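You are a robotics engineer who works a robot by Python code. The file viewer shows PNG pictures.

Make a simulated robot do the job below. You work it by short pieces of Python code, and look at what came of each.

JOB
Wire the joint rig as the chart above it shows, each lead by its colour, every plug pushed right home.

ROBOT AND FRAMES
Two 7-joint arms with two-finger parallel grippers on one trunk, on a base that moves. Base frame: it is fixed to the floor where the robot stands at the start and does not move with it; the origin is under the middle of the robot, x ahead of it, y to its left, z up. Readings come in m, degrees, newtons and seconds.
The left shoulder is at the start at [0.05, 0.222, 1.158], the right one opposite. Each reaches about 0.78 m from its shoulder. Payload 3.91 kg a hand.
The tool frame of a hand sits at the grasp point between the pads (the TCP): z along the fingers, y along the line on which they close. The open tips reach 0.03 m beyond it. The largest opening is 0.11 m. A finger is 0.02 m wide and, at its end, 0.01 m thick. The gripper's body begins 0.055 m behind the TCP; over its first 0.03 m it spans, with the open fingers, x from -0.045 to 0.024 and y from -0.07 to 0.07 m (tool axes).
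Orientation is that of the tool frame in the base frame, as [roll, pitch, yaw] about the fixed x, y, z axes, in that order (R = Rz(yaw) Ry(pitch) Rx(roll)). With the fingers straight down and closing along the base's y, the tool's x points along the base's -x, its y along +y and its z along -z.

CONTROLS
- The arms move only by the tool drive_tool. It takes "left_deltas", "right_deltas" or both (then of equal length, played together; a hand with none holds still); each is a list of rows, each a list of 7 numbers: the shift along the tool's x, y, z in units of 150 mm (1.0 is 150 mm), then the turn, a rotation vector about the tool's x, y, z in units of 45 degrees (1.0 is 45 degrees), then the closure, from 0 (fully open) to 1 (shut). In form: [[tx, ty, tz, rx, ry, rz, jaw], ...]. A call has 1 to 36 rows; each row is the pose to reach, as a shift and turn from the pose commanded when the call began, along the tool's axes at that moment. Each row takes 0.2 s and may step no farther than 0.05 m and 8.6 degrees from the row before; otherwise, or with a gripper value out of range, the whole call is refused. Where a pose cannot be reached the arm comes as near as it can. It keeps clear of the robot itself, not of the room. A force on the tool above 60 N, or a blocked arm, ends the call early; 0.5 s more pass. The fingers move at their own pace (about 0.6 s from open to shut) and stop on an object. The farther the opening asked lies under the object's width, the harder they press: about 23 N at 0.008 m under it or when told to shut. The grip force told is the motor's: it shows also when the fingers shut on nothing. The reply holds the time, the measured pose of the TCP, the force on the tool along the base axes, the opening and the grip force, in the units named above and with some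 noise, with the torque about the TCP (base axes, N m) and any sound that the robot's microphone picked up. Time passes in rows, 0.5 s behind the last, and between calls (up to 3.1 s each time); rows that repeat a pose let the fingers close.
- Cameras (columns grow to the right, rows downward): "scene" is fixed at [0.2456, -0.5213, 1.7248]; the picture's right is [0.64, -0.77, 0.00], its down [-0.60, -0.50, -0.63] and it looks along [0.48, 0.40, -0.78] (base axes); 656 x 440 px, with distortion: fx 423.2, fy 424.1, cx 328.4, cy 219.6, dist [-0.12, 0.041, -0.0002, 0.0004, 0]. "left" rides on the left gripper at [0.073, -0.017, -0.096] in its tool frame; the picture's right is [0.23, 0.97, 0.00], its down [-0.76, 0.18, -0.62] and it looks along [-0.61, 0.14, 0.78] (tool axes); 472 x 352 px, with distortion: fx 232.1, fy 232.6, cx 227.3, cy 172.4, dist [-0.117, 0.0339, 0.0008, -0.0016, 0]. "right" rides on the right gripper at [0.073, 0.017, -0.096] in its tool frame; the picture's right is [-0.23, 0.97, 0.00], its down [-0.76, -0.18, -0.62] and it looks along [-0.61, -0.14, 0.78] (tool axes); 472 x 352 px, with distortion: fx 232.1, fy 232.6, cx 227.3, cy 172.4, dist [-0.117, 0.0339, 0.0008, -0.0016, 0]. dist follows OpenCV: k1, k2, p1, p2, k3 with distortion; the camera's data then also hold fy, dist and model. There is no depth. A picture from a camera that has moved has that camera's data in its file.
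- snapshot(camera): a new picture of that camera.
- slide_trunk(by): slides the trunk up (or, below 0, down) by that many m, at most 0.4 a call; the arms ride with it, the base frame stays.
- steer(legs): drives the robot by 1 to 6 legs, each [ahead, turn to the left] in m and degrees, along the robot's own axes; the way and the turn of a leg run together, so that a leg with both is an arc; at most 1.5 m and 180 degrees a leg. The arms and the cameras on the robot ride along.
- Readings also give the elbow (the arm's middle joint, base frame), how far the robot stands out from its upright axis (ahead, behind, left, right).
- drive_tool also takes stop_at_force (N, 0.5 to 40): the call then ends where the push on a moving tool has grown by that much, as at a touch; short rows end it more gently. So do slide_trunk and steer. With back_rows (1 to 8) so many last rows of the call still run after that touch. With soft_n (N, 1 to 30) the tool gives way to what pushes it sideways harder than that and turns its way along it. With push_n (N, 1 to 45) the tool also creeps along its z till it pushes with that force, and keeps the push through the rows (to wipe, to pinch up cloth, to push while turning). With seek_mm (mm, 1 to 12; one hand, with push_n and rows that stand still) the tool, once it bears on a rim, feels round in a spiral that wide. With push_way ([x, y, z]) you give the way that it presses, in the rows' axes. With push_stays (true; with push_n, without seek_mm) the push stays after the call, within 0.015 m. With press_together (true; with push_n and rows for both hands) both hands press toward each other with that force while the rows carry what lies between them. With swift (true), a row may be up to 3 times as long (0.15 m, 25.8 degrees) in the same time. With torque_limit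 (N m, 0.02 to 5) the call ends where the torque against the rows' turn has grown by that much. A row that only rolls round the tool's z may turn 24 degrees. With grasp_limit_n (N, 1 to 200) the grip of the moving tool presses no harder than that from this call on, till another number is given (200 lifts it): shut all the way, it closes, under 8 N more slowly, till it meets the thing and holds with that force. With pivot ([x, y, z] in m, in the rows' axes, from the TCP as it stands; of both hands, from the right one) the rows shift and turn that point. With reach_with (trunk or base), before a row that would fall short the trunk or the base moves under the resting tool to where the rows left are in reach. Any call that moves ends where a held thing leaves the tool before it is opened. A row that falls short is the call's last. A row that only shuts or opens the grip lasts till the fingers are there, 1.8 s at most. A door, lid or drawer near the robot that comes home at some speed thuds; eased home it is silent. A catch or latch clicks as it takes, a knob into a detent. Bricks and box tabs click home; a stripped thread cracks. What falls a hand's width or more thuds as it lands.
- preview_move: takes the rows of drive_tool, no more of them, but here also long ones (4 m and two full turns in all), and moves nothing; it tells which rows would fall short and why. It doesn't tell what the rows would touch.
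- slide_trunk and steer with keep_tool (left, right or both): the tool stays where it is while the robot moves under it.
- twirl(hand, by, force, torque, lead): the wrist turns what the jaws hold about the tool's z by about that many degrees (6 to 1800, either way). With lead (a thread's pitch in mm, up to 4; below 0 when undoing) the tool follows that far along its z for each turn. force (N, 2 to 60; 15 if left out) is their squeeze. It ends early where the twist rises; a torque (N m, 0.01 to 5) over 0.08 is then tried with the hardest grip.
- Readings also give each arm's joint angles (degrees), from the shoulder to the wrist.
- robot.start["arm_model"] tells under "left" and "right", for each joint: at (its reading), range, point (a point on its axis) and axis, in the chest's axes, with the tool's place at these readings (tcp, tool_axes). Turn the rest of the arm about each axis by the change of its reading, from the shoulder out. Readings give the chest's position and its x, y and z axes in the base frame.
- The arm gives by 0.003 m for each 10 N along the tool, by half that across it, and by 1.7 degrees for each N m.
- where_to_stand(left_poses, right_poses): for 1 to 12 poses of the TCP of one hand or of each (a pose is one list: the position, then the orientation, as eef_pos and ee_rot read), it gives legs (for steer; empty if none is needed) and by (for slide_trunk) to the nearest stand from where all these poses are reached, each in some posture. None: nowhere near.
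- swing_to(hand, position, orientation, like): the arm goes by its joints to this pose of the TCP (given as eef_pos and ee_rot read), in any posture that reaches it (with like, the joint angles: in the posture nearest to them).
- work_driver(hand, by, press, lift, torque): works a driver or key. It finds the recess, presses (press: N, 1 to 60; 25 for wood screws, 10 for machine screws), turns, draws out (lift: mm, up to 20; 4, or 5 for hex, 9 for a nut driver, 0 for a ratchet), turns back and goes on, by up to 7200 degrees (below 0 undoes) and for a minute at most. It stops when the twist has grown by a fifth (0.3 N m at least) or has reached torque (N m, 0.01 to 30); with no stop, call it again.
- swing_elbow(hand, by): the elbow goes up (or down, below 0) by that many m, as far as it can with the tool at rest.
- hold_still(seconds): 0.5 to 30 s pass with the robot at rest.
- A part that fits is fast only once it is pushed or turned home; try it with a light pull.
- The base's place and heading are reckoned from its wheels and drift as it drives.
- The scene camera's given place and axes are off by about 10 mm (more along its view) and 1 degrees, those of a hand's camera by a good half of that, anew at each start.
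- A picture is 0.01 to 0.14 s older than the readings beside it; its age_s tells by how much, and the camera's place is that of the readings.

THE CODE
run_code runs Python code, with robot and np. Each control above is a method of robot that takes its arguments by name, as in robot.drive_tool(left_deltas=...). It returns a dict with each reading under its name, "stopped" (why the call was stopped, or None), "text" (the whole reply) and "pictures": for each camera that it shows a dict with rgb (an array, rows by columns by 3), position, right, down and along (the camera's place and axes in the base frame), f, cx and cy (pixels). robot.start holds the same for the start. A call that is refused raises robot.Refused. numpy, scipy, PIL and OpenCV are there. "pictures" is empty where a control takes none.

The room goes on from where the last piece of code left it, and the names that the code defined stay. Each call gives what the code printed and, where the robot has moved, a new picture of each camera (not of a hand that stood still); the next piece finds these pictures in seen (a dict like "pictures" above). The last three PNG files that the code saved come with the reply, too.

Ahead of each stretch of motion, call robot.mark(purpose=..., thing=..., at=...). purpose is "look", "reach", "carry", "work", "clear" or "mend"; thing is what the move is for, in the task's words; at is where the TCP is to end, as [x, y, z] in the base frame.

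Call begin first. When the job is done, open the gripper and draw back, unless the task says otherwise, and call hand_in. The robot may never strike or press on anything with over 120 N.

Request:
begin()

```text
The code runs in /workdir/runs/start0.
t: 0.0
left_eef_pos: [0.4247, 0.1024, 1.1926]
left_ee_rot: [-179.9, 0.1, -179.9]
left_wrist_force: [0.0, 0.0, 0.0]
left_ft_torque: [0.02, 0.0, -0.01]
left_opening: 0.1098
left_grip_force: 0.1
left_joint angles: [126.7, 26.9, -98.4, 87.1, -57.8, 100.2, -119.2]
left_elbow: [0.2715, 0.3399, 1.3184]
right_eef_pos: [0.3018, -0.1608, 1.2161]
right_ee_rot: [180.0, 0.0, 180.0]
right_wrist_force: [0.1, -0.3, 0.9]
right_ft_torque: [-0.01, 0.0, -0.01]
right_opening: 0.11
right_grip_force: 0.0
right_joint angles: [118.3, 43.2, -70.1, 112.6, -52.5, 115.2, -98.1]
right_elbow: [0.2488, -0.4114, 1.2736]
trunk travel left (down, up): [-0.4, 0.082]
robot x, y, heading: [-0.0, -0.0014, -0.0]
stands out: [0.471, 0.293, 0.405, 0.479]
chest position: [0.0005, 0.0013, 1.1583]
chest axes: [[1.0, 0.0, 0.0], [0.0, 1.0, 0.0], [0.0, 0.0, 1.0]]
at 0 s; pictures: scene, right, left
```

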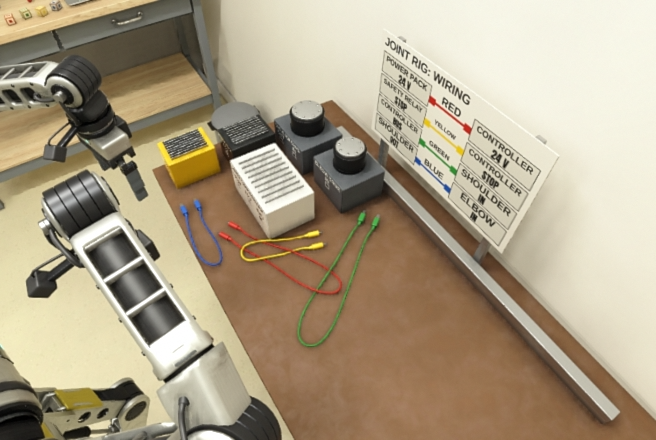

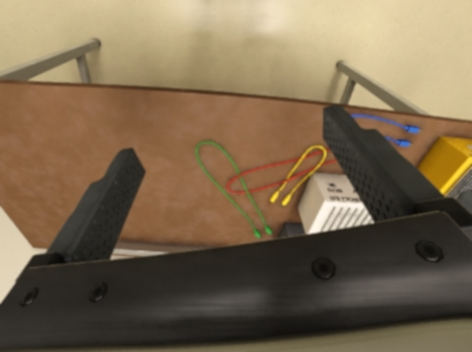

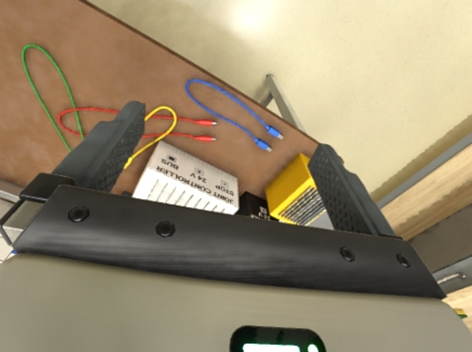

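```python
from PIL import Image
import cv2
print(robot.start.keys())
for k,v in robot.start['pictures'].items():
    print(k,{a:(b if a!='rgb' else b.shape) for a,b in v.items()})
def save(p,name,box=None,s=3):
    im=Image.fromarray(p['rgb'] if isinstance(p,dict) else p)
    if box: im=im.crop(box)
    im=im.resize((int(im.width*s),int(im.height*s)),Image.BICUBIC)
    im.save(name)
P0=robot.start['pictures']
save(P0['scene'],'a.png',(360,20,580,270),5)
save(P0['scene'],'b.png',(140,80,410,360),5)
save(P0['left'],'c.png',(0,20,400,260),4)
print(robot.start['arm_model'])
```

```text
dict_keys(['stopped', 'text', 't', 'left_eef_pos', 'left_ee_rot', 'left_wrist_force', 'left_ft_torque', 'left_opening', 'left_grip_force', 'left_joint angles', 'left_elbow', 'right_eef_pos', 'right_ee_rot', 'right_wrist_force', 'right_ft_torque', 'right_opening', 'right_grip_force', 'right_joint angles', 'right_elbow', 'trunk travel left (down, up)', 'robot x, y, heading', 'stands out', 'chest position', 'chest axes', 'pictures', 'arm_model'])
scene {'position': array([ 0.2456, -0.5213,  1.7248]), 'right': array([ 0.636 , -0.7717,  0.    ]), 'down': array([-0.6021, -0.4963, -0.6254]), 'along': array([ 0.4826,  0.3978, -0.7803]), 'f': 423.2, 'cx': 328.4, 'cy': 219.6, 'fy': 424.1, 'dist': array([-0.12  ,  0.041 , -0.0002,  0.0004,  0.    ]), 'model': 'radial', 'age_s': 0.084, 'rgb': (440, 656, 3)}
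right {'position': array([ 0.2284, -0.144 ,  1.3115]), 'right': array([ 2.256e-01,  9.742e-01, -5.000e-04]), 'down': array([ 0.7622, -0.1761,  0.6229]), 'along': array([ 0.6068, -0.1409, -0.7823]), 'f': 232.1, 'cx': 227.3, 'cy': 172.4, 'fy': 232.6, 'dist': array([-0.117 ,  0.0339,  0.0008, -0.0016,  0.    ]), 'model': 'radial', 'age_s': 0.044, 'rgb': (352, 472, 3)}
left {'position': array([0.3519, 0.0839, 1.2871]), 'right': array([-2.283e-01,  9.736e-01, -1.000e-04]), 'down': array([0.7609, 0.1785, 0.6237]), 'along': array([ 0.6073,  0.1423, -0.7816]), 'f': 232.1, 'cx': 227.3, 'cy': 172.4, 'fy': 232.6, 'dist': array([-0.117 ,  0.0339,  0.0008, -0.0016,  0.    ]), 'model': 'radial', 'age_s': 0.022, 'rgb': (352, 472, 3)}
{'left': {'at': [126.73, 26.93, -98.38, 87.09, -57.81, 100.2, -119.23], 'range': [[-66.0, 170.0], [-23.0, 147.0], [-147.0, 147.0], [2.0, 144.0], [-164.0, 164.0], [-115.0, 115.0], [-172.0, 172.0]], 'point': [[0.05, 0.1578, 0.0], [0.05, 0.2222, 0.0], [0.1138, 0.2627, 0.0476], [0.2716, 0.3394, 0.1617], [0.3298, 0.2703, 0.1886], [0.4242, 0.1022, 0.2235], [0.4243, 0.1022, 0.1685]], 'axis': [[0.0, -1.0, 0.0], [-0.598, 0.0, 0.8015], [-0.7146, -0.4529, -0.5331], [0.5387, 0.1299, -0.8324], [-0.482, 0.8579, -0.1781], [0.8718, 0.4899, 0.0007], [-0.001, 0.0005, 1.0]], 'slides': [False, False, False, False, False, False, False], 'tcp': [0.4244, 0.1022, 0.0335], 'tool_axes': [[-1.0, -0.0018, -0.001], [-0.0018, 1.0, -0.0005], [0.001, -0.0005, -1.0]]}, 'right': {'at': [118.26, 43.16, -70.09, 112.6, -52.48, 115.16, -98.08], 'range': [[-66.0, 170.0], [-23.0, 147.0], [-147.0, 147.0], [2.0, 144.0], [-164.0, 164.0], [-115.0, 115.0], [-172.0, 172.0]], 'point': [[0.05, -0.1578, 0.0], [0.05, -0.2222, 0.0], [0.1074, -0.2833, 0.0308], [0.2493, -0.4121, 0.1149], [0.276, -0.3369, 0.1651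], [0.3009, -0.1614, 0.2484], [0.3009, -0.1614, 0.1934]], 'axis': [[0.0, -1.0, 0.0], [0.4735, 0.0, -0.8808], [0.6425, -0.684, 0.3454], [-0.6503, -0.2484, 0.7179], [0.1273, 0.8961, 0.4253], [-0.9901, 0.1406, 0.0001], [0.0, 0.0001, -1.0]], 'slides': [False, False, False, False, False, False, False], 'tcp': [0.3009, -0.1614, 0.0584], 'tool_axes': [[-1.0, 0.0001, 0.0], [0.0001, 1.0, 0.0001], [0.0, 0.0001, -1.0]]}}
at 0 s; pictures: a.png, b.png, c.png
```

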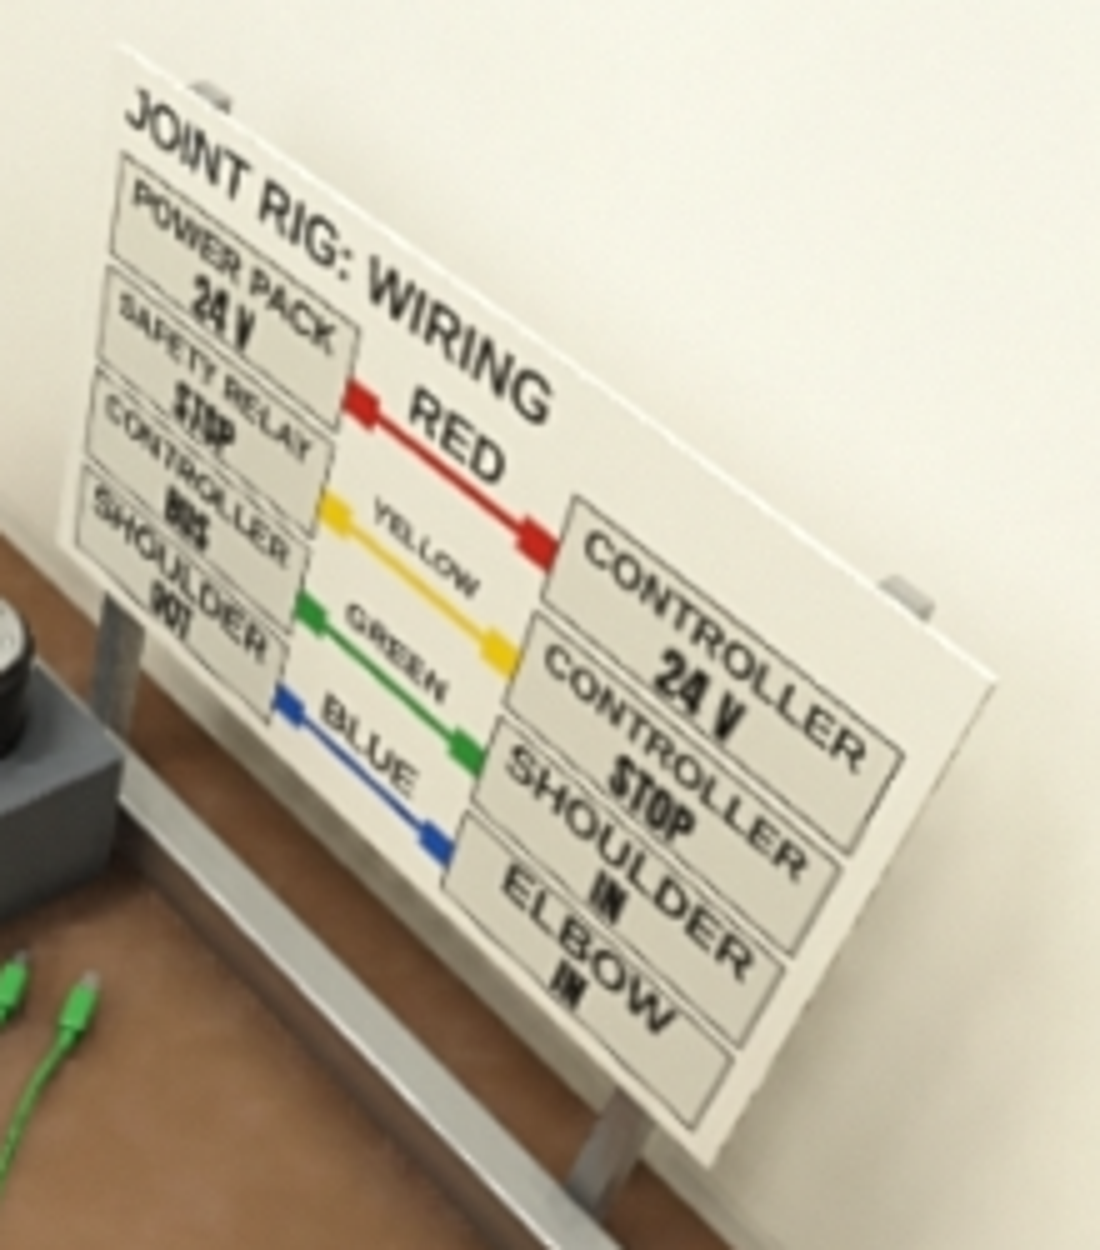

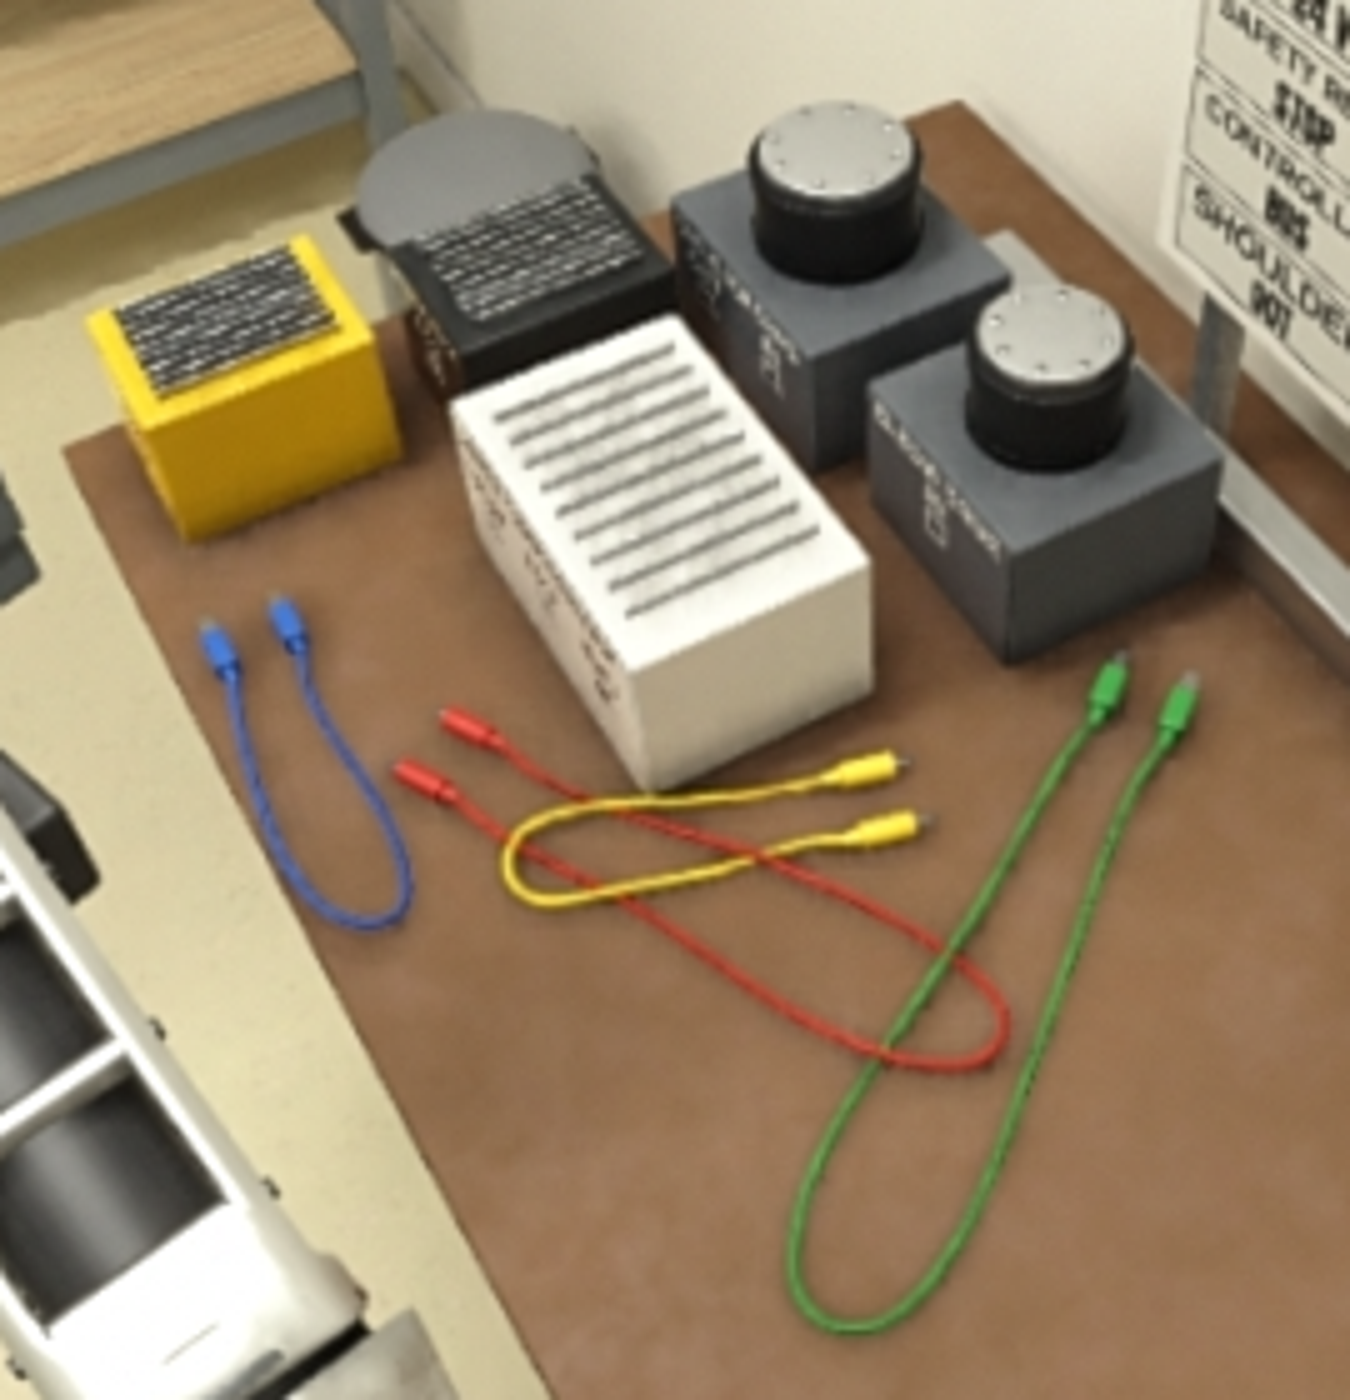

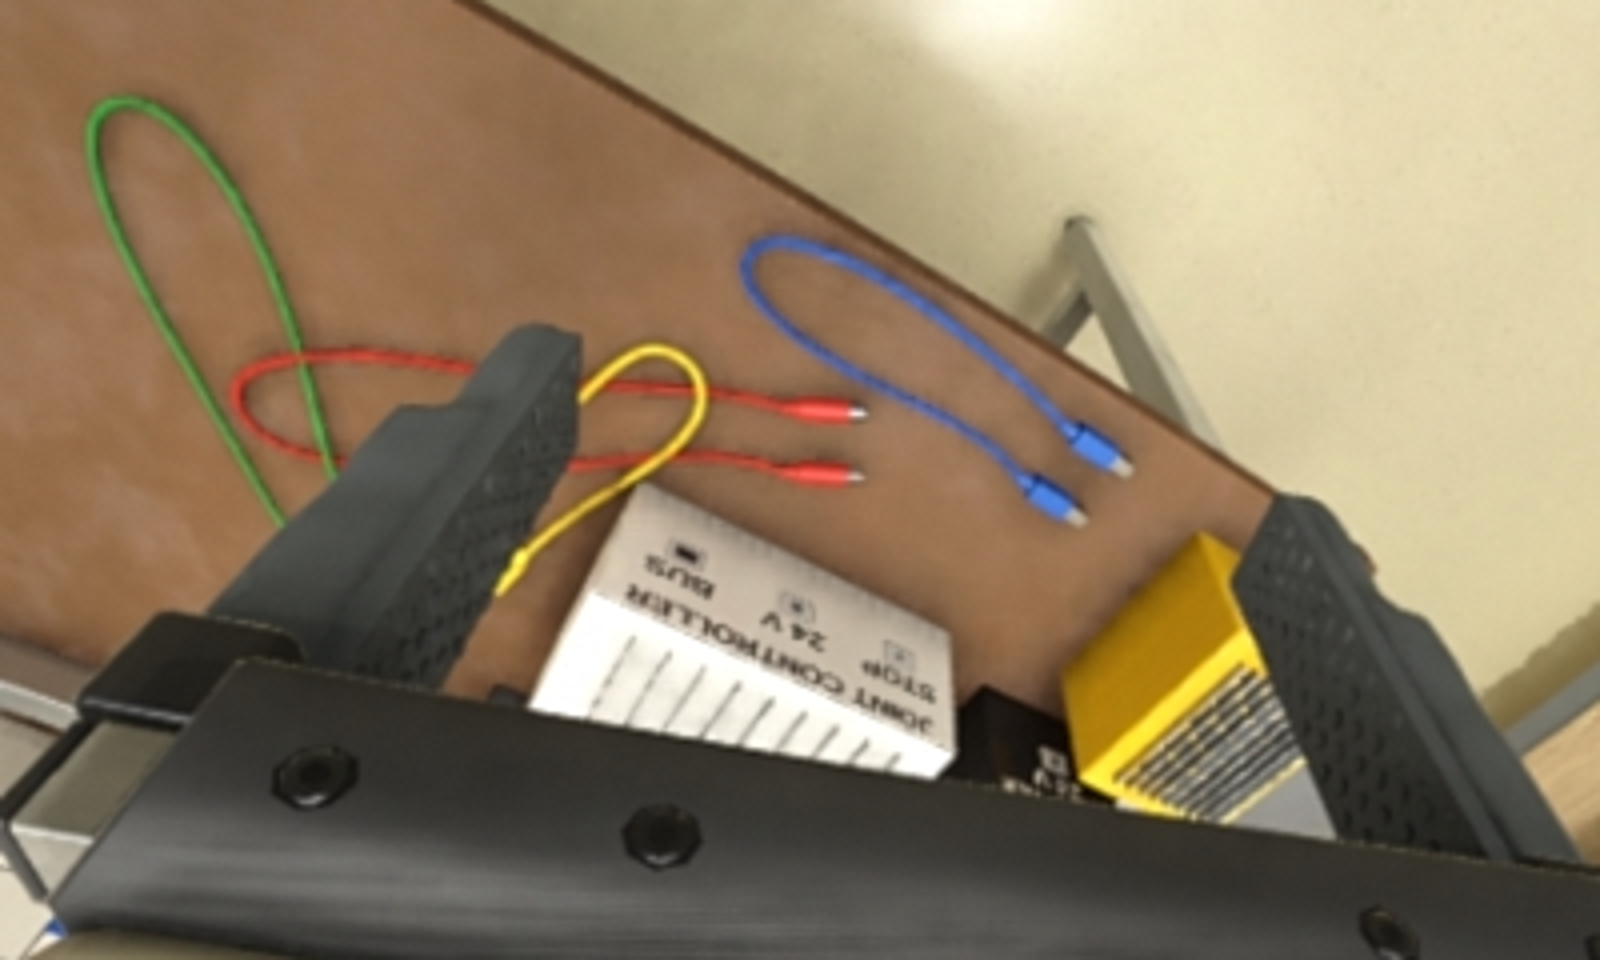

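```python
from scipy.spatial.transform import Rotation as Rot
np.set_printoptions(precision=4,suppress=True,linewidth=150)
def Kof(p): return np.array([[p['f'],0,p['cx']],[0,p['fy'],p['cy']],[0,0,1.]])
def Rof(p): return np.array([p['right'],p['down'],p['along']])
def ray(p,uv):
    n=cv2.undistortPointsIter(np.array([[uv]],float),Kof(p),np.array(p['dist'],float),None,None,(3,100,1e-10))[0,0]
    d=Rof(p).T@np.array([n[0],n[1],1.]); return np.array(p['position']),d/np.linalg.norm(d)
def proj(p,X):
    X=np.atleast_2d(np.array(X,float)); c=(X-p['position'])@Rof(p).T
    uv,_=cv2.projectPoints(c,np.zeros(3),np.zeros(3),Kof(p),np.array(p['dist'],float))
    return uv[:,0]
def onz(p,uv,z):
    o,d=ray(p,uv); return o+d*(z-o[2])/d[2]
def onplane(p,uv,P,n):
    o,d=ray(p,uv); return o+d*((np.array(P)-o)@n)/(d@n)
def tri(*obs):
    A=np.zeros((3,3));b=np.zeros(3);rs=[]
    for p,uv in obs:
        o,d=ray(p,uv);M=np.eye(3)-np.outer(d,d);A+=M;b+=M@o;rs.append((o,M))
    X=np.linalg.solve(A,b); return X,[round(float(np.linalg.norm(M@(X-o))),4) for o,M in rs]
S,L,R=P0['scene'],P0['left'],P0['right']
def sb(x,y): return (140+x/5-0.4,80+y/5-0.4)
def lc(x,y): return (x/4-0.375,20+y/4-0.375)
pairs={'blue1':((217,648),(1097,450)),'blue2':((287,620),(1055,500)),'red1':((420,778),(820,410)),'red2':((467,725),(820,475)),
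'ctrl_bot_R':((652,793),(643,483)),'ctrl_top_R':((632,670),(590,590)),'ctrl_top_L':((452,403),(955,752)),'yel_bot_R':((187,540),(1198,535)),'yel_top_R':((150,430),(1275,637)),'yel_backbot':((402,455),(1063,665)),'yel_backtop':((368,335),(1082,778)),'greenloop':((850,1332),(120,100))}
for k,(a,b) in pairs.items(): print(k,*tri((S,sb(*a)),(L,lc(*b))))
save(R,'a.png',(170,80,472,260),5)
```

```text
blue1 [0.547  0.2238 0.8847] [0.0016, 0.0016]
blue2 [0.5854 0.216  0.8765] [0.0029, 0.0029]
red1 [0.5655 0.0877 0.8683] [0.0015, 0.0015]
red2 [0.6035 0.0944 0.8675] [0.0024, 0.0024]
ctrl_bot_R [0.6415 0.0004 0.8494] [0.0029, 0.0029]
ctrl_top_R [ 0.6412 -0.0016  0.9487] [0.0037, 0.0037]
ctrl_top_L [0.7034 0.1921 0.9565] [0.0068, 0.0068]
yel_bot_R [0.581  0.2922 0.8902] [0.0036, 0.0036]
yel_top_R [0.6038 0.3353 0.9319] [0.0019, 0.0019]
yel_backbot [0.7085 0.2659 0.8663] [0.0083, 0.0083]
yel_backtop [0.7094 0.2664 0.9566] [0.0082, 0.0082]
greenloop [ 0.4952 -0.2606  0.8316] [0.0017, 0.0017]
at 0 s; pictures: a.png
```

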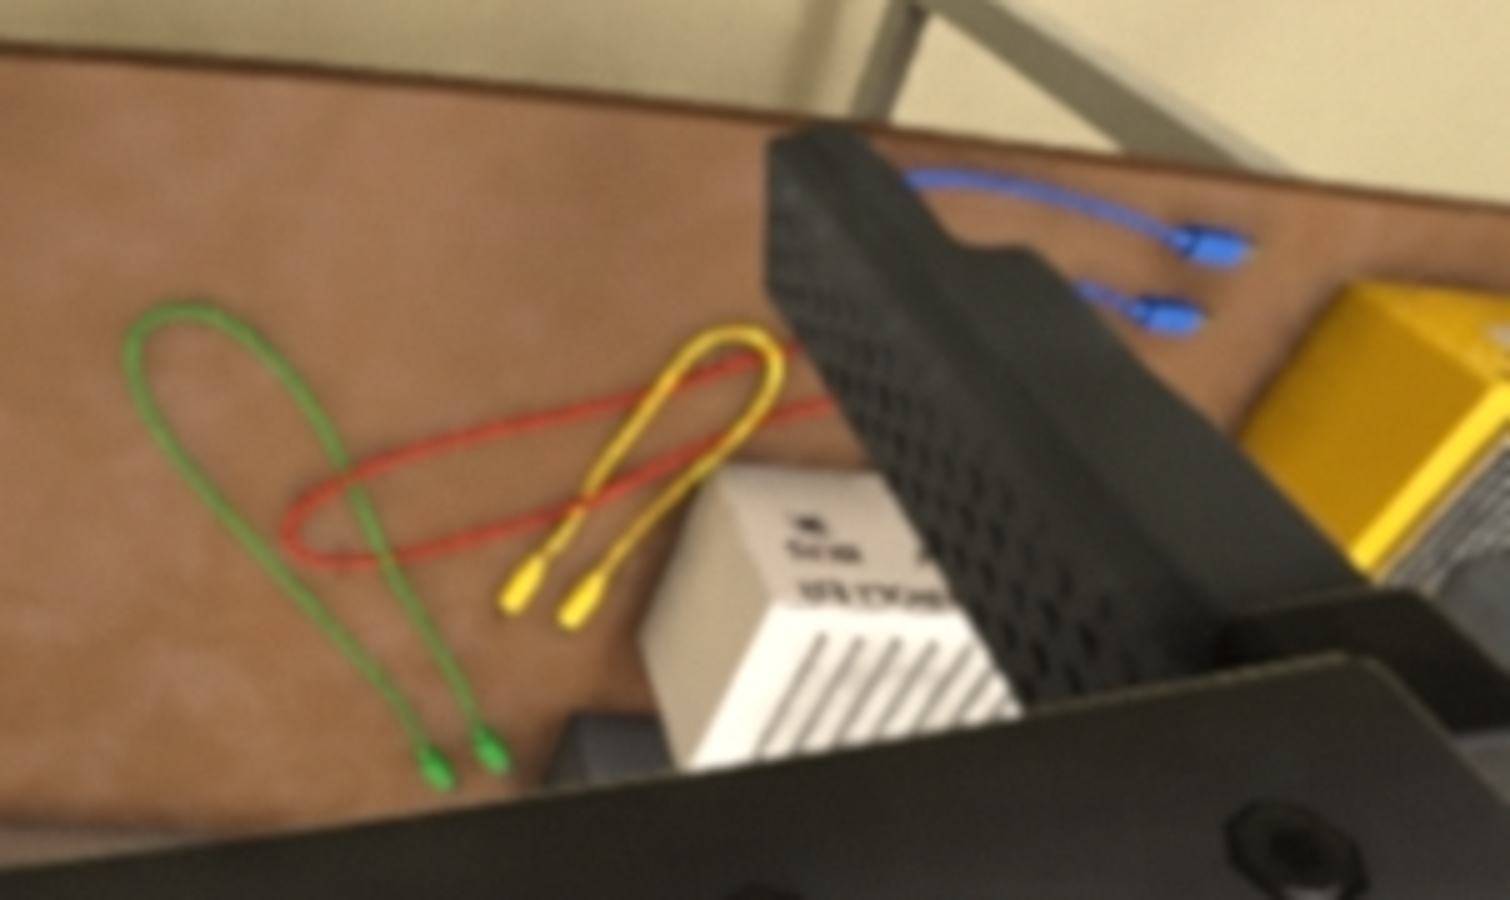

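```python
def rc(x,y): return (170+x/5-0.4,80+y/5-0.4)
obs={'blue1':dict(S=sb(217,648),L=lc(1097,450),R=rc(1218,248)),
'blue2':dict(S=sb(287,620),L=lc(1055,500),R=rc(1172,316)),
'red1':dict(S=sb(420,778),L=lc(820,410)),
'red2':dict(S=sb(467,725),L=lc(820,475)),
'yel1':dict(S=sb(868,770),R=rc(581,602)),
'yel2':dict(S=sb(888,828),R=rc(522,587)),
'gr1':dict(S=sb(1108,688),R=rc(491,753)),
'gr2':dict(S=sb(1177,715),R=rc(437,768)),
'cb':dict(S=sb(652,793),L=lc(643,483),R=rc(722,464)),
'ct':dict(S=sb(632,670),L=lc(590,590),R=rc(772,606)),
'cbb':dict(S=sb(872,692),R=rc(640,635)),
'yb':dict(S=sb(187,540),L=lc(1198,535),R=rc(1352,283)),
'x1':dict(S=sb(885,1052),L=lc(302,358),R=rc(350,478)),
'x2':dict(S=sb(952,950),L=lc(327,462),R=rc(382,555)),
}
C=dict(S=S,L=L,R=R)
for k,o in obs.items():
    import itertools
    for a,b in itertools.combinations(o,2): print(k,a,b,*tri((C[a],o[a]),(C[b],o[b])))
```

```text
blue1 S L [0.547  0.2238 0.8847] [0.0016, 0.0016]
blue1 S R [0.5514 0.2286 0.8673] [0.0088, 0.0088]
blue1 L R [0.5654 0.2386 0.841 ] [0.0008, 0.0008]
blue2 S L [0.5854 0.216  0.8765] [0.0029, 0.0029]
blue2 S R [0.5904 0.2191 0.8619] [0.0089, 0.0089]
blue2 L R [0.6041 0.2275 0.8369] [0.0002, 0.0002]
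red1 S L [0.5655 0.0877 0.8683] [0.0015, 0.0015]
red2 S L [0.6035 0.0944 0.8675] [0.0024, 0.0024]
yel1 S R [ 0.7156 -0.0852  0.8609] [0.0055, 0.0055]
yel2 S R [ 0.6936 -0.117   0.863 ] [0.0052, 0.0052]
gr1 S R [ 0.8327 -0.1497  0.8656] [0.0058, 0.0058]
gr2 S R [ 0.8443 -0.1857  0.8617] [0.0051, 0.0051]
cb S L [0.6415 0.0004 0.8494] [0.0029, 0.0029]
cb S R [ 0.6393 -0.0052  0.8528] [0.005, 0.005]
cb L R [ 0.6497 -0.0035  0.8337] [0.0012, 0.0012]
ct S L [ 0.6412 -0.0016  0.9487] [0.0037, 0.0037]
ct S R [ 0.6371 -0.0111  0.9564] [0.006, 0.006]
ct L R [ 0.6539 -0.0077  0.9322] [0.0028, 0.0028]
cbb S R [ 0.7585 -0.0514  0.855 ] [0.0064, 0.0064]
yb S L [0.581  0.2922 0.8902] [0.0036, 0.0036]
yb S R [0.598  0.3205 0.8506] [0.0096, 0.0096]
yb L R [0.6028 0.3164 0.8408] [0.0022, 0.0022]
x1 S L [ 0.6071 -0.1859  0.8422] [0.0021, 0.0021]
x1 S R [ 0.5982 -0.1952  0.8605] [0.004, 0.004]
x1 L R [ 0.6196 -0.2     0.8232] [0.0038, 0.0038]
x2 S L [ 0.6669 -0.1775  0.8486] [0.003, 0.003]
x2 S R [ 0.6577 -0.1869  0.8606] [0.0075, 0.0075]
x2 L R [ 0.6841 -0.1943  0.8215] [0.0013, 0.0013]
at 0 s; pictures: none, as the robot has not moved
```

```python
def snap(cam,n=6):
    ims=[]
    for i in range(n):
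        r=robot.snapshot(camera=cam); p=r['pictures'][cam]; ims.append(p['rgb'].astype(float))
    p=dict(p); p['rgb']=np.clip(np.mean(ims,0)+.5,0,255).astype(np.uint8); p['r']={k:v for k,v in r.items() if k!='pictures'}
    return p
S=snap('scene',10);L=snap('left',10);R=snap('right',10)
print(L['r'])
print(L['position'],R['position'])
def show(p,name,box,s,gamma=1.0,grid=10,pts=None):
    im=p['rgb'] if isinstance(p,dict) else p
    x0,y0,x1,y1=box
    M=np.array([[s,0,-x0*s],[0,s,-y0*s]],float)
    out=cv2.warpAffine(im,M,(int((x1-x0)*s),int((y1-y0)*s)),flags=cv2.INTER_LANCZOS4)
    if gamma!=1: out=(255*(out/255.)**gamma).astype(np.uint8)
    out=np.ascontiguousarray(out)
    if grid:
        for x in range(int(np.ceil(x0/grid))*grid,int(x1),grid):
            X=int((x-x0)*s); cv2.line(out,(X,0),(X,8),(255,0,255),1); cv2.putText(out,str(x),(X-12,22),0,0.4,(255,0,255),1)
        for y in range(int(np.ceil(y0/grid))*grid,int(y1),grid):
            Y=int((y-y0)*s); cv2.line(out,(0,Y),(8,Y),(255,0,255),1); cv2.putText(out,str(y),(10,Y+4),0,0.4,(255,0,255),1)
    if pts is not None:
        for u,v in pts:
            cv2.drawMarker(out,(int(round((u-x0)*s)),int(round((v-y0)*s))),(0,255,255),cv2.MARKER_CROSS,9,1)
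    Image.fromarray(out).save(name)
show(S,'a.png',(150,90,290,210),10,0.7)
show(S,'b.png',(260,90,400,240),10,0.7)
show(L,'c.png',(120,100,340,240),7,0.8)
```

```text
{'stopped': None, 'text': 'taken', 'taken': ''}
[0.3519 0.0839 1.2871] [ 0.2284 -0.144   1.3115]
at 0 s; pictures: a.png, b.png, c.png
```

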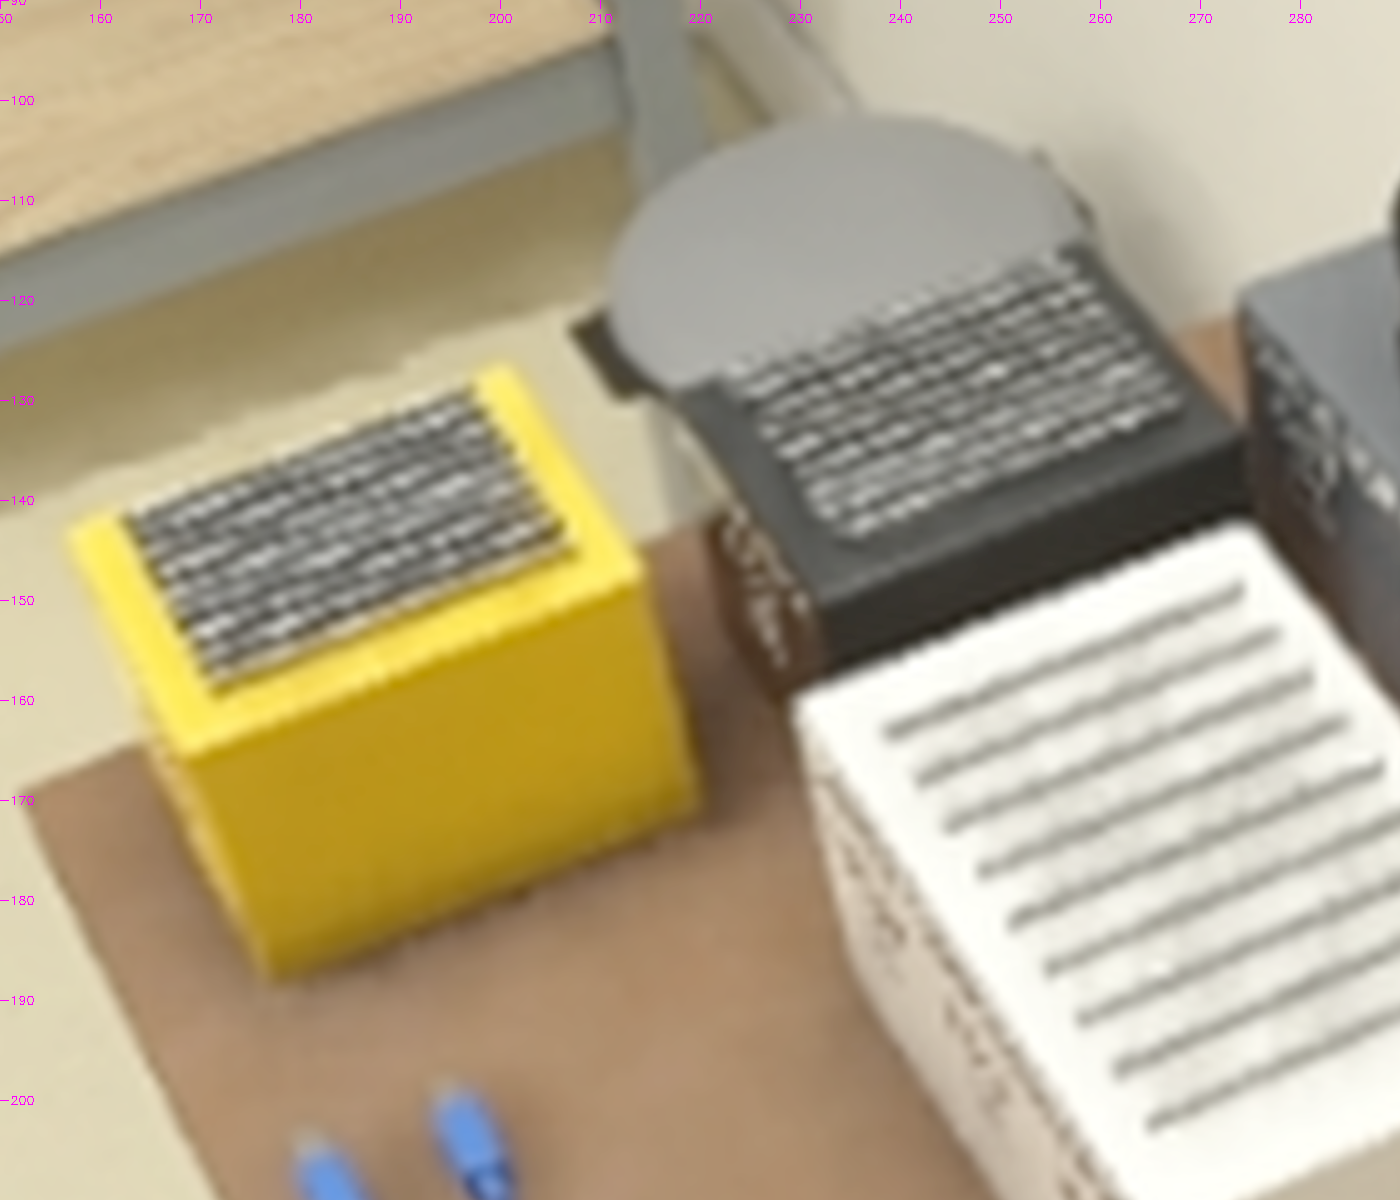

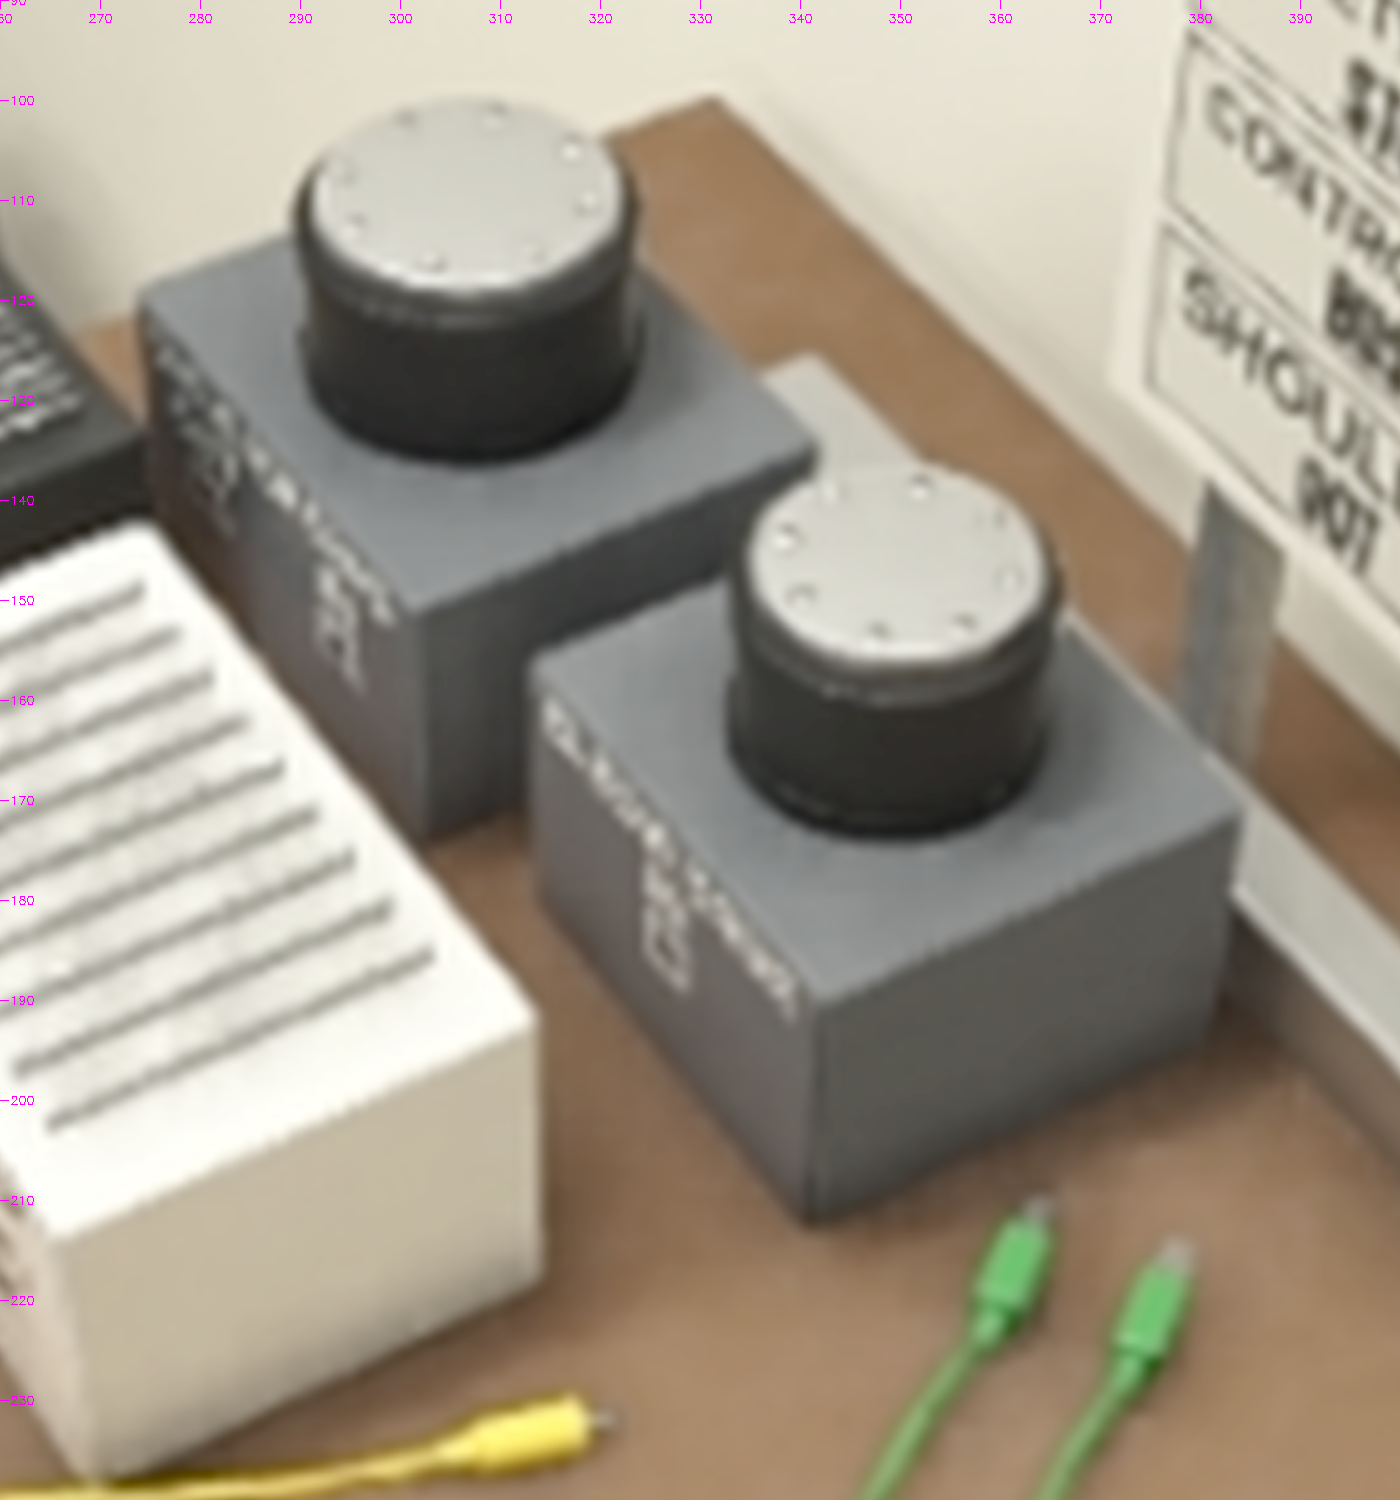

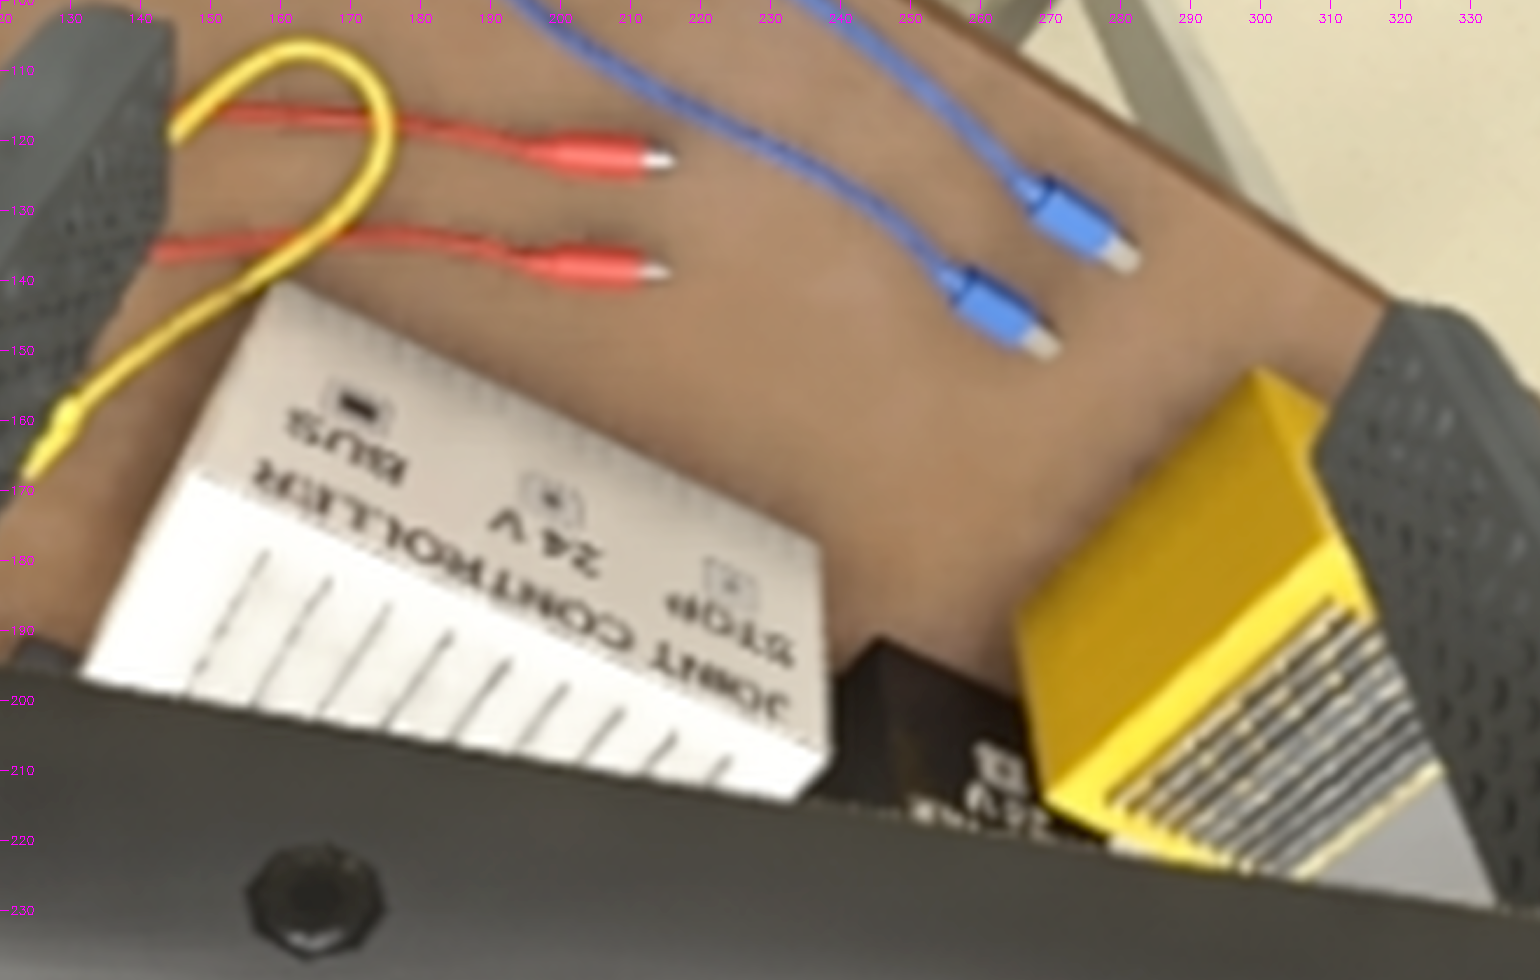

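```python
from scipy.optimize import least_squares
def adj(p,d):
    q=dict(p); Rm=Rot.from_rotvec(d[3:]).as_matrix()
    q['position']=np.array(p['position'])+d[:3]
    for k in('right','down','along'): q[k]=Rm@np.array(p[k])
    return q
# box: front-right-bottom corner x,y ; yaw (direction into the box) ; w,d,h
def corner(b,zt,code):
    x,y,a,w,d,h=b; e=np.array([np.cos(a),np.sin(a),0]); l=np.array([-np.sin(a),np.cos(a),0])
    return np.array([x,y,zt])+(code[0]=='t')*np.array([0,0,h])+(code[1]=='b')*d*e+(code[2]=='l')*w*l
BO=[('S','relay','tfl',(156.6,143.5)),('S','relay','tfr',(169,165.5)),('S','relay','tbr',(214.5,146.7)),('S','relay','tbl',(200.8,126.2)),('S','relay','bfr',(177.2,188.2)),('S','relay','bbr',(220,170.8)),
('S','pack','tfr',(232.5,150)),('S','pack','tbr',(274,132.8)),('S','pack','tfl',(217.2,129.5)),('S','pack','tbl',(258.5,114.3)),
('S','ctrl','tfl',(229.5,160.3)),('S','ctrl','tbl',(274.3,142)),('S','ctrl','tbr',(313.8,191.8)),('S','ctrl','tfr',(265.8,214.3)),('S','ctrl','bbr',(314.2,217.7)),('S','ctrl','bfr',(269.5,238.5)),
('S','sh','tfl',(273.8,119.7)),('S','sh','tfr',(302,151.2)),('S','sh','tbr',(341.8,134.5)),('S','sh','bfr',(302.8,174)),
('S','el','tfl',(313,156)),('S','el','tfr',(341.8,190.8)),('S','el','tbr',(384.3,171.5)),('S','el','bfr',(341.2,212.8)),('S','el','bfl',(313.8,179.5)),('S','el','bbr',(381.3,193)),
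('L','ctrl','bfr',(160,139.7)),('L','ctrl','tfr',(146.9,167.1)),('L','ctrl','bfl',(237.1,177.9)),('L','ctrl','tfl',(239,207.9)),('L','pack','bfr',(245.7,191)),
('L','relay','bfr',(299.7,152.1)),('L','relay','tfr',(311.4,176.4)),('L','relay','bbr',(265,187.4)),('L','relay','tbr',(269.3,214)),
('R','ctrl','bfr',rc(722,464)),('R','ctrl','tfr',rc(772,606)),('R','ctrl','bbr',rc(640,635)),('R','relay','bfr',rc(1352,283)),('R','relay','tfr',rc(1502,392)),('R','el','bfr',rc(570,715))]
names=['relay','pack','ctrl','sh','el']
b0=np.array([[.6,.31,-.3,.07,.12,.09],[.78,.25,-.3,.1,.12,.08],[.645,0,-.3,.19,.12,.1],[.87,.07,-.3,.14,.12,.08],[.83,-.1,-.3,.13,.12,.08]])
pk=[k for k in obs if k[:2] in('bl','re','ye','gr','x1','x2')]
C=dict(S=S,L=L,R=R)
def unpack(x): return {c:adj(C[c],x[6*i:6*i+6]) for i,c in enumerate('SLR')},x[18],dict(zip(names,x[19:49].reshape(5,6))),x[49:].reshape(-1,2)
def res(x):
    cs,zt,B,PP=unpack(x); r=[]
    for c,b,code,uv in BO: r+=list((proj(cs[c],corner(B[b],zt,code))[0]-uv)/0.6)
    for k,xy in zip(pk,PP):
        for c,uv in obs[k].items(): r+=list((proj(cs[c],[*xy,zt+0.005])[0]-uv)/0.7)
    r+=list(x[:3]/0.008)+list(x[3:6]/0.012)
    for i in(6,12): r+=list(x[i:i+3]/0.004)+list(x[i+3:i+6]/0.007)
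    return np.array(r)
x0=np.r_[np.zeros(18),0.84,b0.ravel(),np.array([onz(S,obs[k]['S'],.85)[:2] for k in pk]).ravel()]
sol=least_squares(res,x0,loss='soft_l1')
cs,zt,B,PP=unpack(sol.x)
print(sol.x[:18].reshape(3,6),zt,np.std(sol.fun))
for k,b in B.items(): print(k,b,np.degrees(b[2]))
for k,p in zip(pk,PP): print(k,p)
print('table corners',onz(cs['S'],(151.8,169.3),zt),onz(cs['S'],(331.5,99.7),zt),onz(cs['S'],(293,439),zt))
def facept(p,b,uv):
    x,y,a,w,d,h=b; e=np.array([np.cos(a),np.sin(a),0]); l=np.array([-np.sin(a),np.cos(a),0]);X=onplane(p,uv,[x,y,zt],e); return X,(X-[x,y,zt])@l,X[2]-zt
for n,b,uv in[('BUS','ctrl',(171.1,157.9)),('24','ctrl',(198.9,171.1)),('STOP','ctrl',(224.3,183.1)),('pack','pack',(263.1,209.3))]: print(n,facept(cs['L'],B[b],uv))
for n,b,uv in[('shIN?','sh',(281.6,139.2)),('shOUT?','sh',(294,155.3)),('el','el',(326.7,185.3))]: print(n,facept(cs['S'],B[b],uv))
```

```text
[[-0.0007 -0.0013  0.0024 -0.0186 -0.0003 -0.0061]
 [-0.0023 -0.0004  0.0038 -0.0047  0.0004  0.0012]
 [ 0.0025  0.0008 -0.006  -0.0024  0.002  -0.0004]] 0.8257219370962259 0.6189349715465187
relay [ 0.6081  0.3225 -0.3296  0.1061  0.137   0.094 ] -18.88565276770913
pack [ 0.7619  0.2303 -0.3121  0.1035  0.1338  0.0939] -17.879926928110113
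ctrl [ 0.6527 -0.0094 -0.3291  0.2172  0.1357  0.1048] -18.858456394687877
sh [ 0.8847  0.0785 -0.3103  0.165   0.1347  0.0904] -17.777259093050162
el [ 0.8413 -0.099  -0.3295  0.1479  0.136   0.09  ] -18.876932606752387
blue1 [0.5689 0.241 ]
blue2 [0.6062 0.2274]
red1 [0.5817 0.0866]
red2 [0.6217 0.0936]
yel1 [ 0.7358 -0.0877]
yel2 [ 0.7147 -0.1199]
gr1 [ 0.8613 -0.1534]
gr2 [ 0.8702 -0.1919]
x1 [ 0.6136 -0.2005]
x2 [ 0.677  -0.1929]
table corners [0.6075 0.4461 0.8257] [1.2218 0.2418 0.8257] [ 0.3314 -0.3792  0.8257]
BUS (array([0.6653, 0.0274, 0.8698]), np.float64(0.0389212841241741), np.float64(0.04409798925154351))
24 (array([0.6879, 0.0937, 0.8697]), np.float64(0.10899226190778638), np.float64(0.04393408830014689))
STOP (array([0.7102, 0.1591, 0.8694]), np.float64(0.17804518628339258), np.float64(0.04366934077292117))
pack (array([0.7784, 0.2813, 0.8676]), np.float64(0.05360104149145035), np.float64(0.04191337002453599))
shIN? (array([0.9225, 0.1962, 0.8693]), np.float64(0.12364301134698072), np.float64(0.04359149862749778))
shOUT? (array([0.8998, 0.1253, 0.8618]), np.float64(0.04918936193721397), np.float64(0.0361251558047877))
el (array([ 0.8659, -0.0272,  0.8658]), np.float64(0.07586080369970737), np.float64(0.04007999702513687))
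at 0 s; pictures: none, as the robot has not moved
```

```python
A=np.radians(-18.6); E=np.array([np.cos(A),np.sin(A),0]); Lf=np.array([-np.sin(A),np.cos(A),0]); Z=np.array([0,0,1.])
def W(u,v,z): return u*E+v*Lf+z*Z
def T(X): X=np.array(X); return np.array([X@E,X@Lf,X[2]])
def ortho(p,z,name,u0=0.35,u1=1.15,v0=-0.35,v1=0.7,s=1300,gamma=0.8):
    us=u1-np.arange(int((u1-u0)*s))/s; vs=v1-np.arange(int((v1-v0)*s))/s
    U,V=np.meshgrid(us,vs,indexing='ij'); X=U[...,None]*E+V[...,None]*Lf+z*Z
    uv=proj(p,X.reshape(-1,3)).reshape(*U.shape,2).astype(np.float32)
    out=cv2.remap(p['rgb'],uv[...,0],uv[...,1],cv2.INTER_CUBIC); out=(255*(out/255.)**gamma).astype(np.uint8)
    st=0.1 if s<2500 else 0.02
    for u in np.arange(np.ceil(u0/st)*st,u1,st):
        y=int((u1-u)*s); cv2.line(out,(0,y),(12,y),(255,0,255),1); cv2.putText(out,'%.2f'%u,(14,y+4),0,0.45,(255,0,255),1)
    for v in np.arange(np.ceil(v0/st)*st,v1,st):
        x=int((v1-v)*s); cv2.line(out,(x,0),(x,12),(255,0,255),1); cv2.putText(out,'%.2f'%v,(x-16,26),0,0.45,(255,0,255),1)
    if name: Image.fromarray(out).save(name)
    return out
ortho(cs['S'],zt,'a.png'); ortho(cs['S'],zt+0.092,'b.png')
for k,b in B.items(): print(k,T(corner(b,zt,'bfr')),T(corner(b,zt,'tbl')))
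for k,p in zip(pk,PP): print(k,T([*p,zt]))
def pose(u,v,z,yaw=0,tilt=0):
    Rm=Rot.from_euler('z',np.degrees(A)+yaw,degrees=True)*Rot.from_euler('y',-tilt,degrees=True)*Rot.from_euler('xyz',[180,0,180],degrees=True)
    return list(W(u,v,z))+list(Rm.as_euler('xyz',degrees=True))
r=robot.where_to_stand(left_poses=[pose(.78,.47,.89),pose(.78,.40,.89),pose(.8,.25,.89),pose(.59,.3,.89),pose(.44,.55,.89)]);print(r['text'])
r=robot.where_to_stand(left_poses=[pose(.78,.47,.89),pose(.78,.40,.89),pose(.59,.3,.89),pose(.44,.55,.89)],right_poses=[pose(.885,.1,.85,18),pose(.8,.25,.89)]);print(r['text'])
r=robot.where_to_stand(right_poses=[pose(.885,.1,.85,18),pose(.8,.25,.89)]);print(r['text'])
```

```text
relay [0.4735 0.4996 0.8257] [0.611  0.605  0.9197]
pack [0.6487 0.4613 0.8257] [0.7811 0.5664 0.9196]
ctrl [0.6216 0.1993 0.8257] [0.7583 0.4158 0.9305]
sh [0.8135 0.3566 0.8257] [0.9458 0.5235 0.9161]
el [0.8289 0.1745 0.8257] [0.9656 0.3218 0.9157]
blue1 [0.4623 0.4099 0.8257]
blue2 [0.502  0.4089 0.8257]
red1 [0.5237 0.2676 0.8257]
red2 [0.5594 0.287  0.8257]
yel1 [0.7254 0.1516 0.8257]
yel2 [0.7156 0.1143 0.8257]
gr1 [0.8653 0.1293 0.8257]
gr2 [0.8859 0.0957 0.8257]
x1 [0.6455 0.0057 0.8257]
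x2 [0.7032 0.0331 0.8257]
legs: [[0.3, 0.0], [0.0, -30.0]]
by: 0.0
legs: [[0.0, 14.0], [0.3092, 0.0], [0.0, -14.0]]
by: -0.1
legs: [[0.0, 26.6], [0.3354, 0.0], [0.0, 3.4]]
by: 0.0
at 0 s; pictures: scene, a.png, b.png
```

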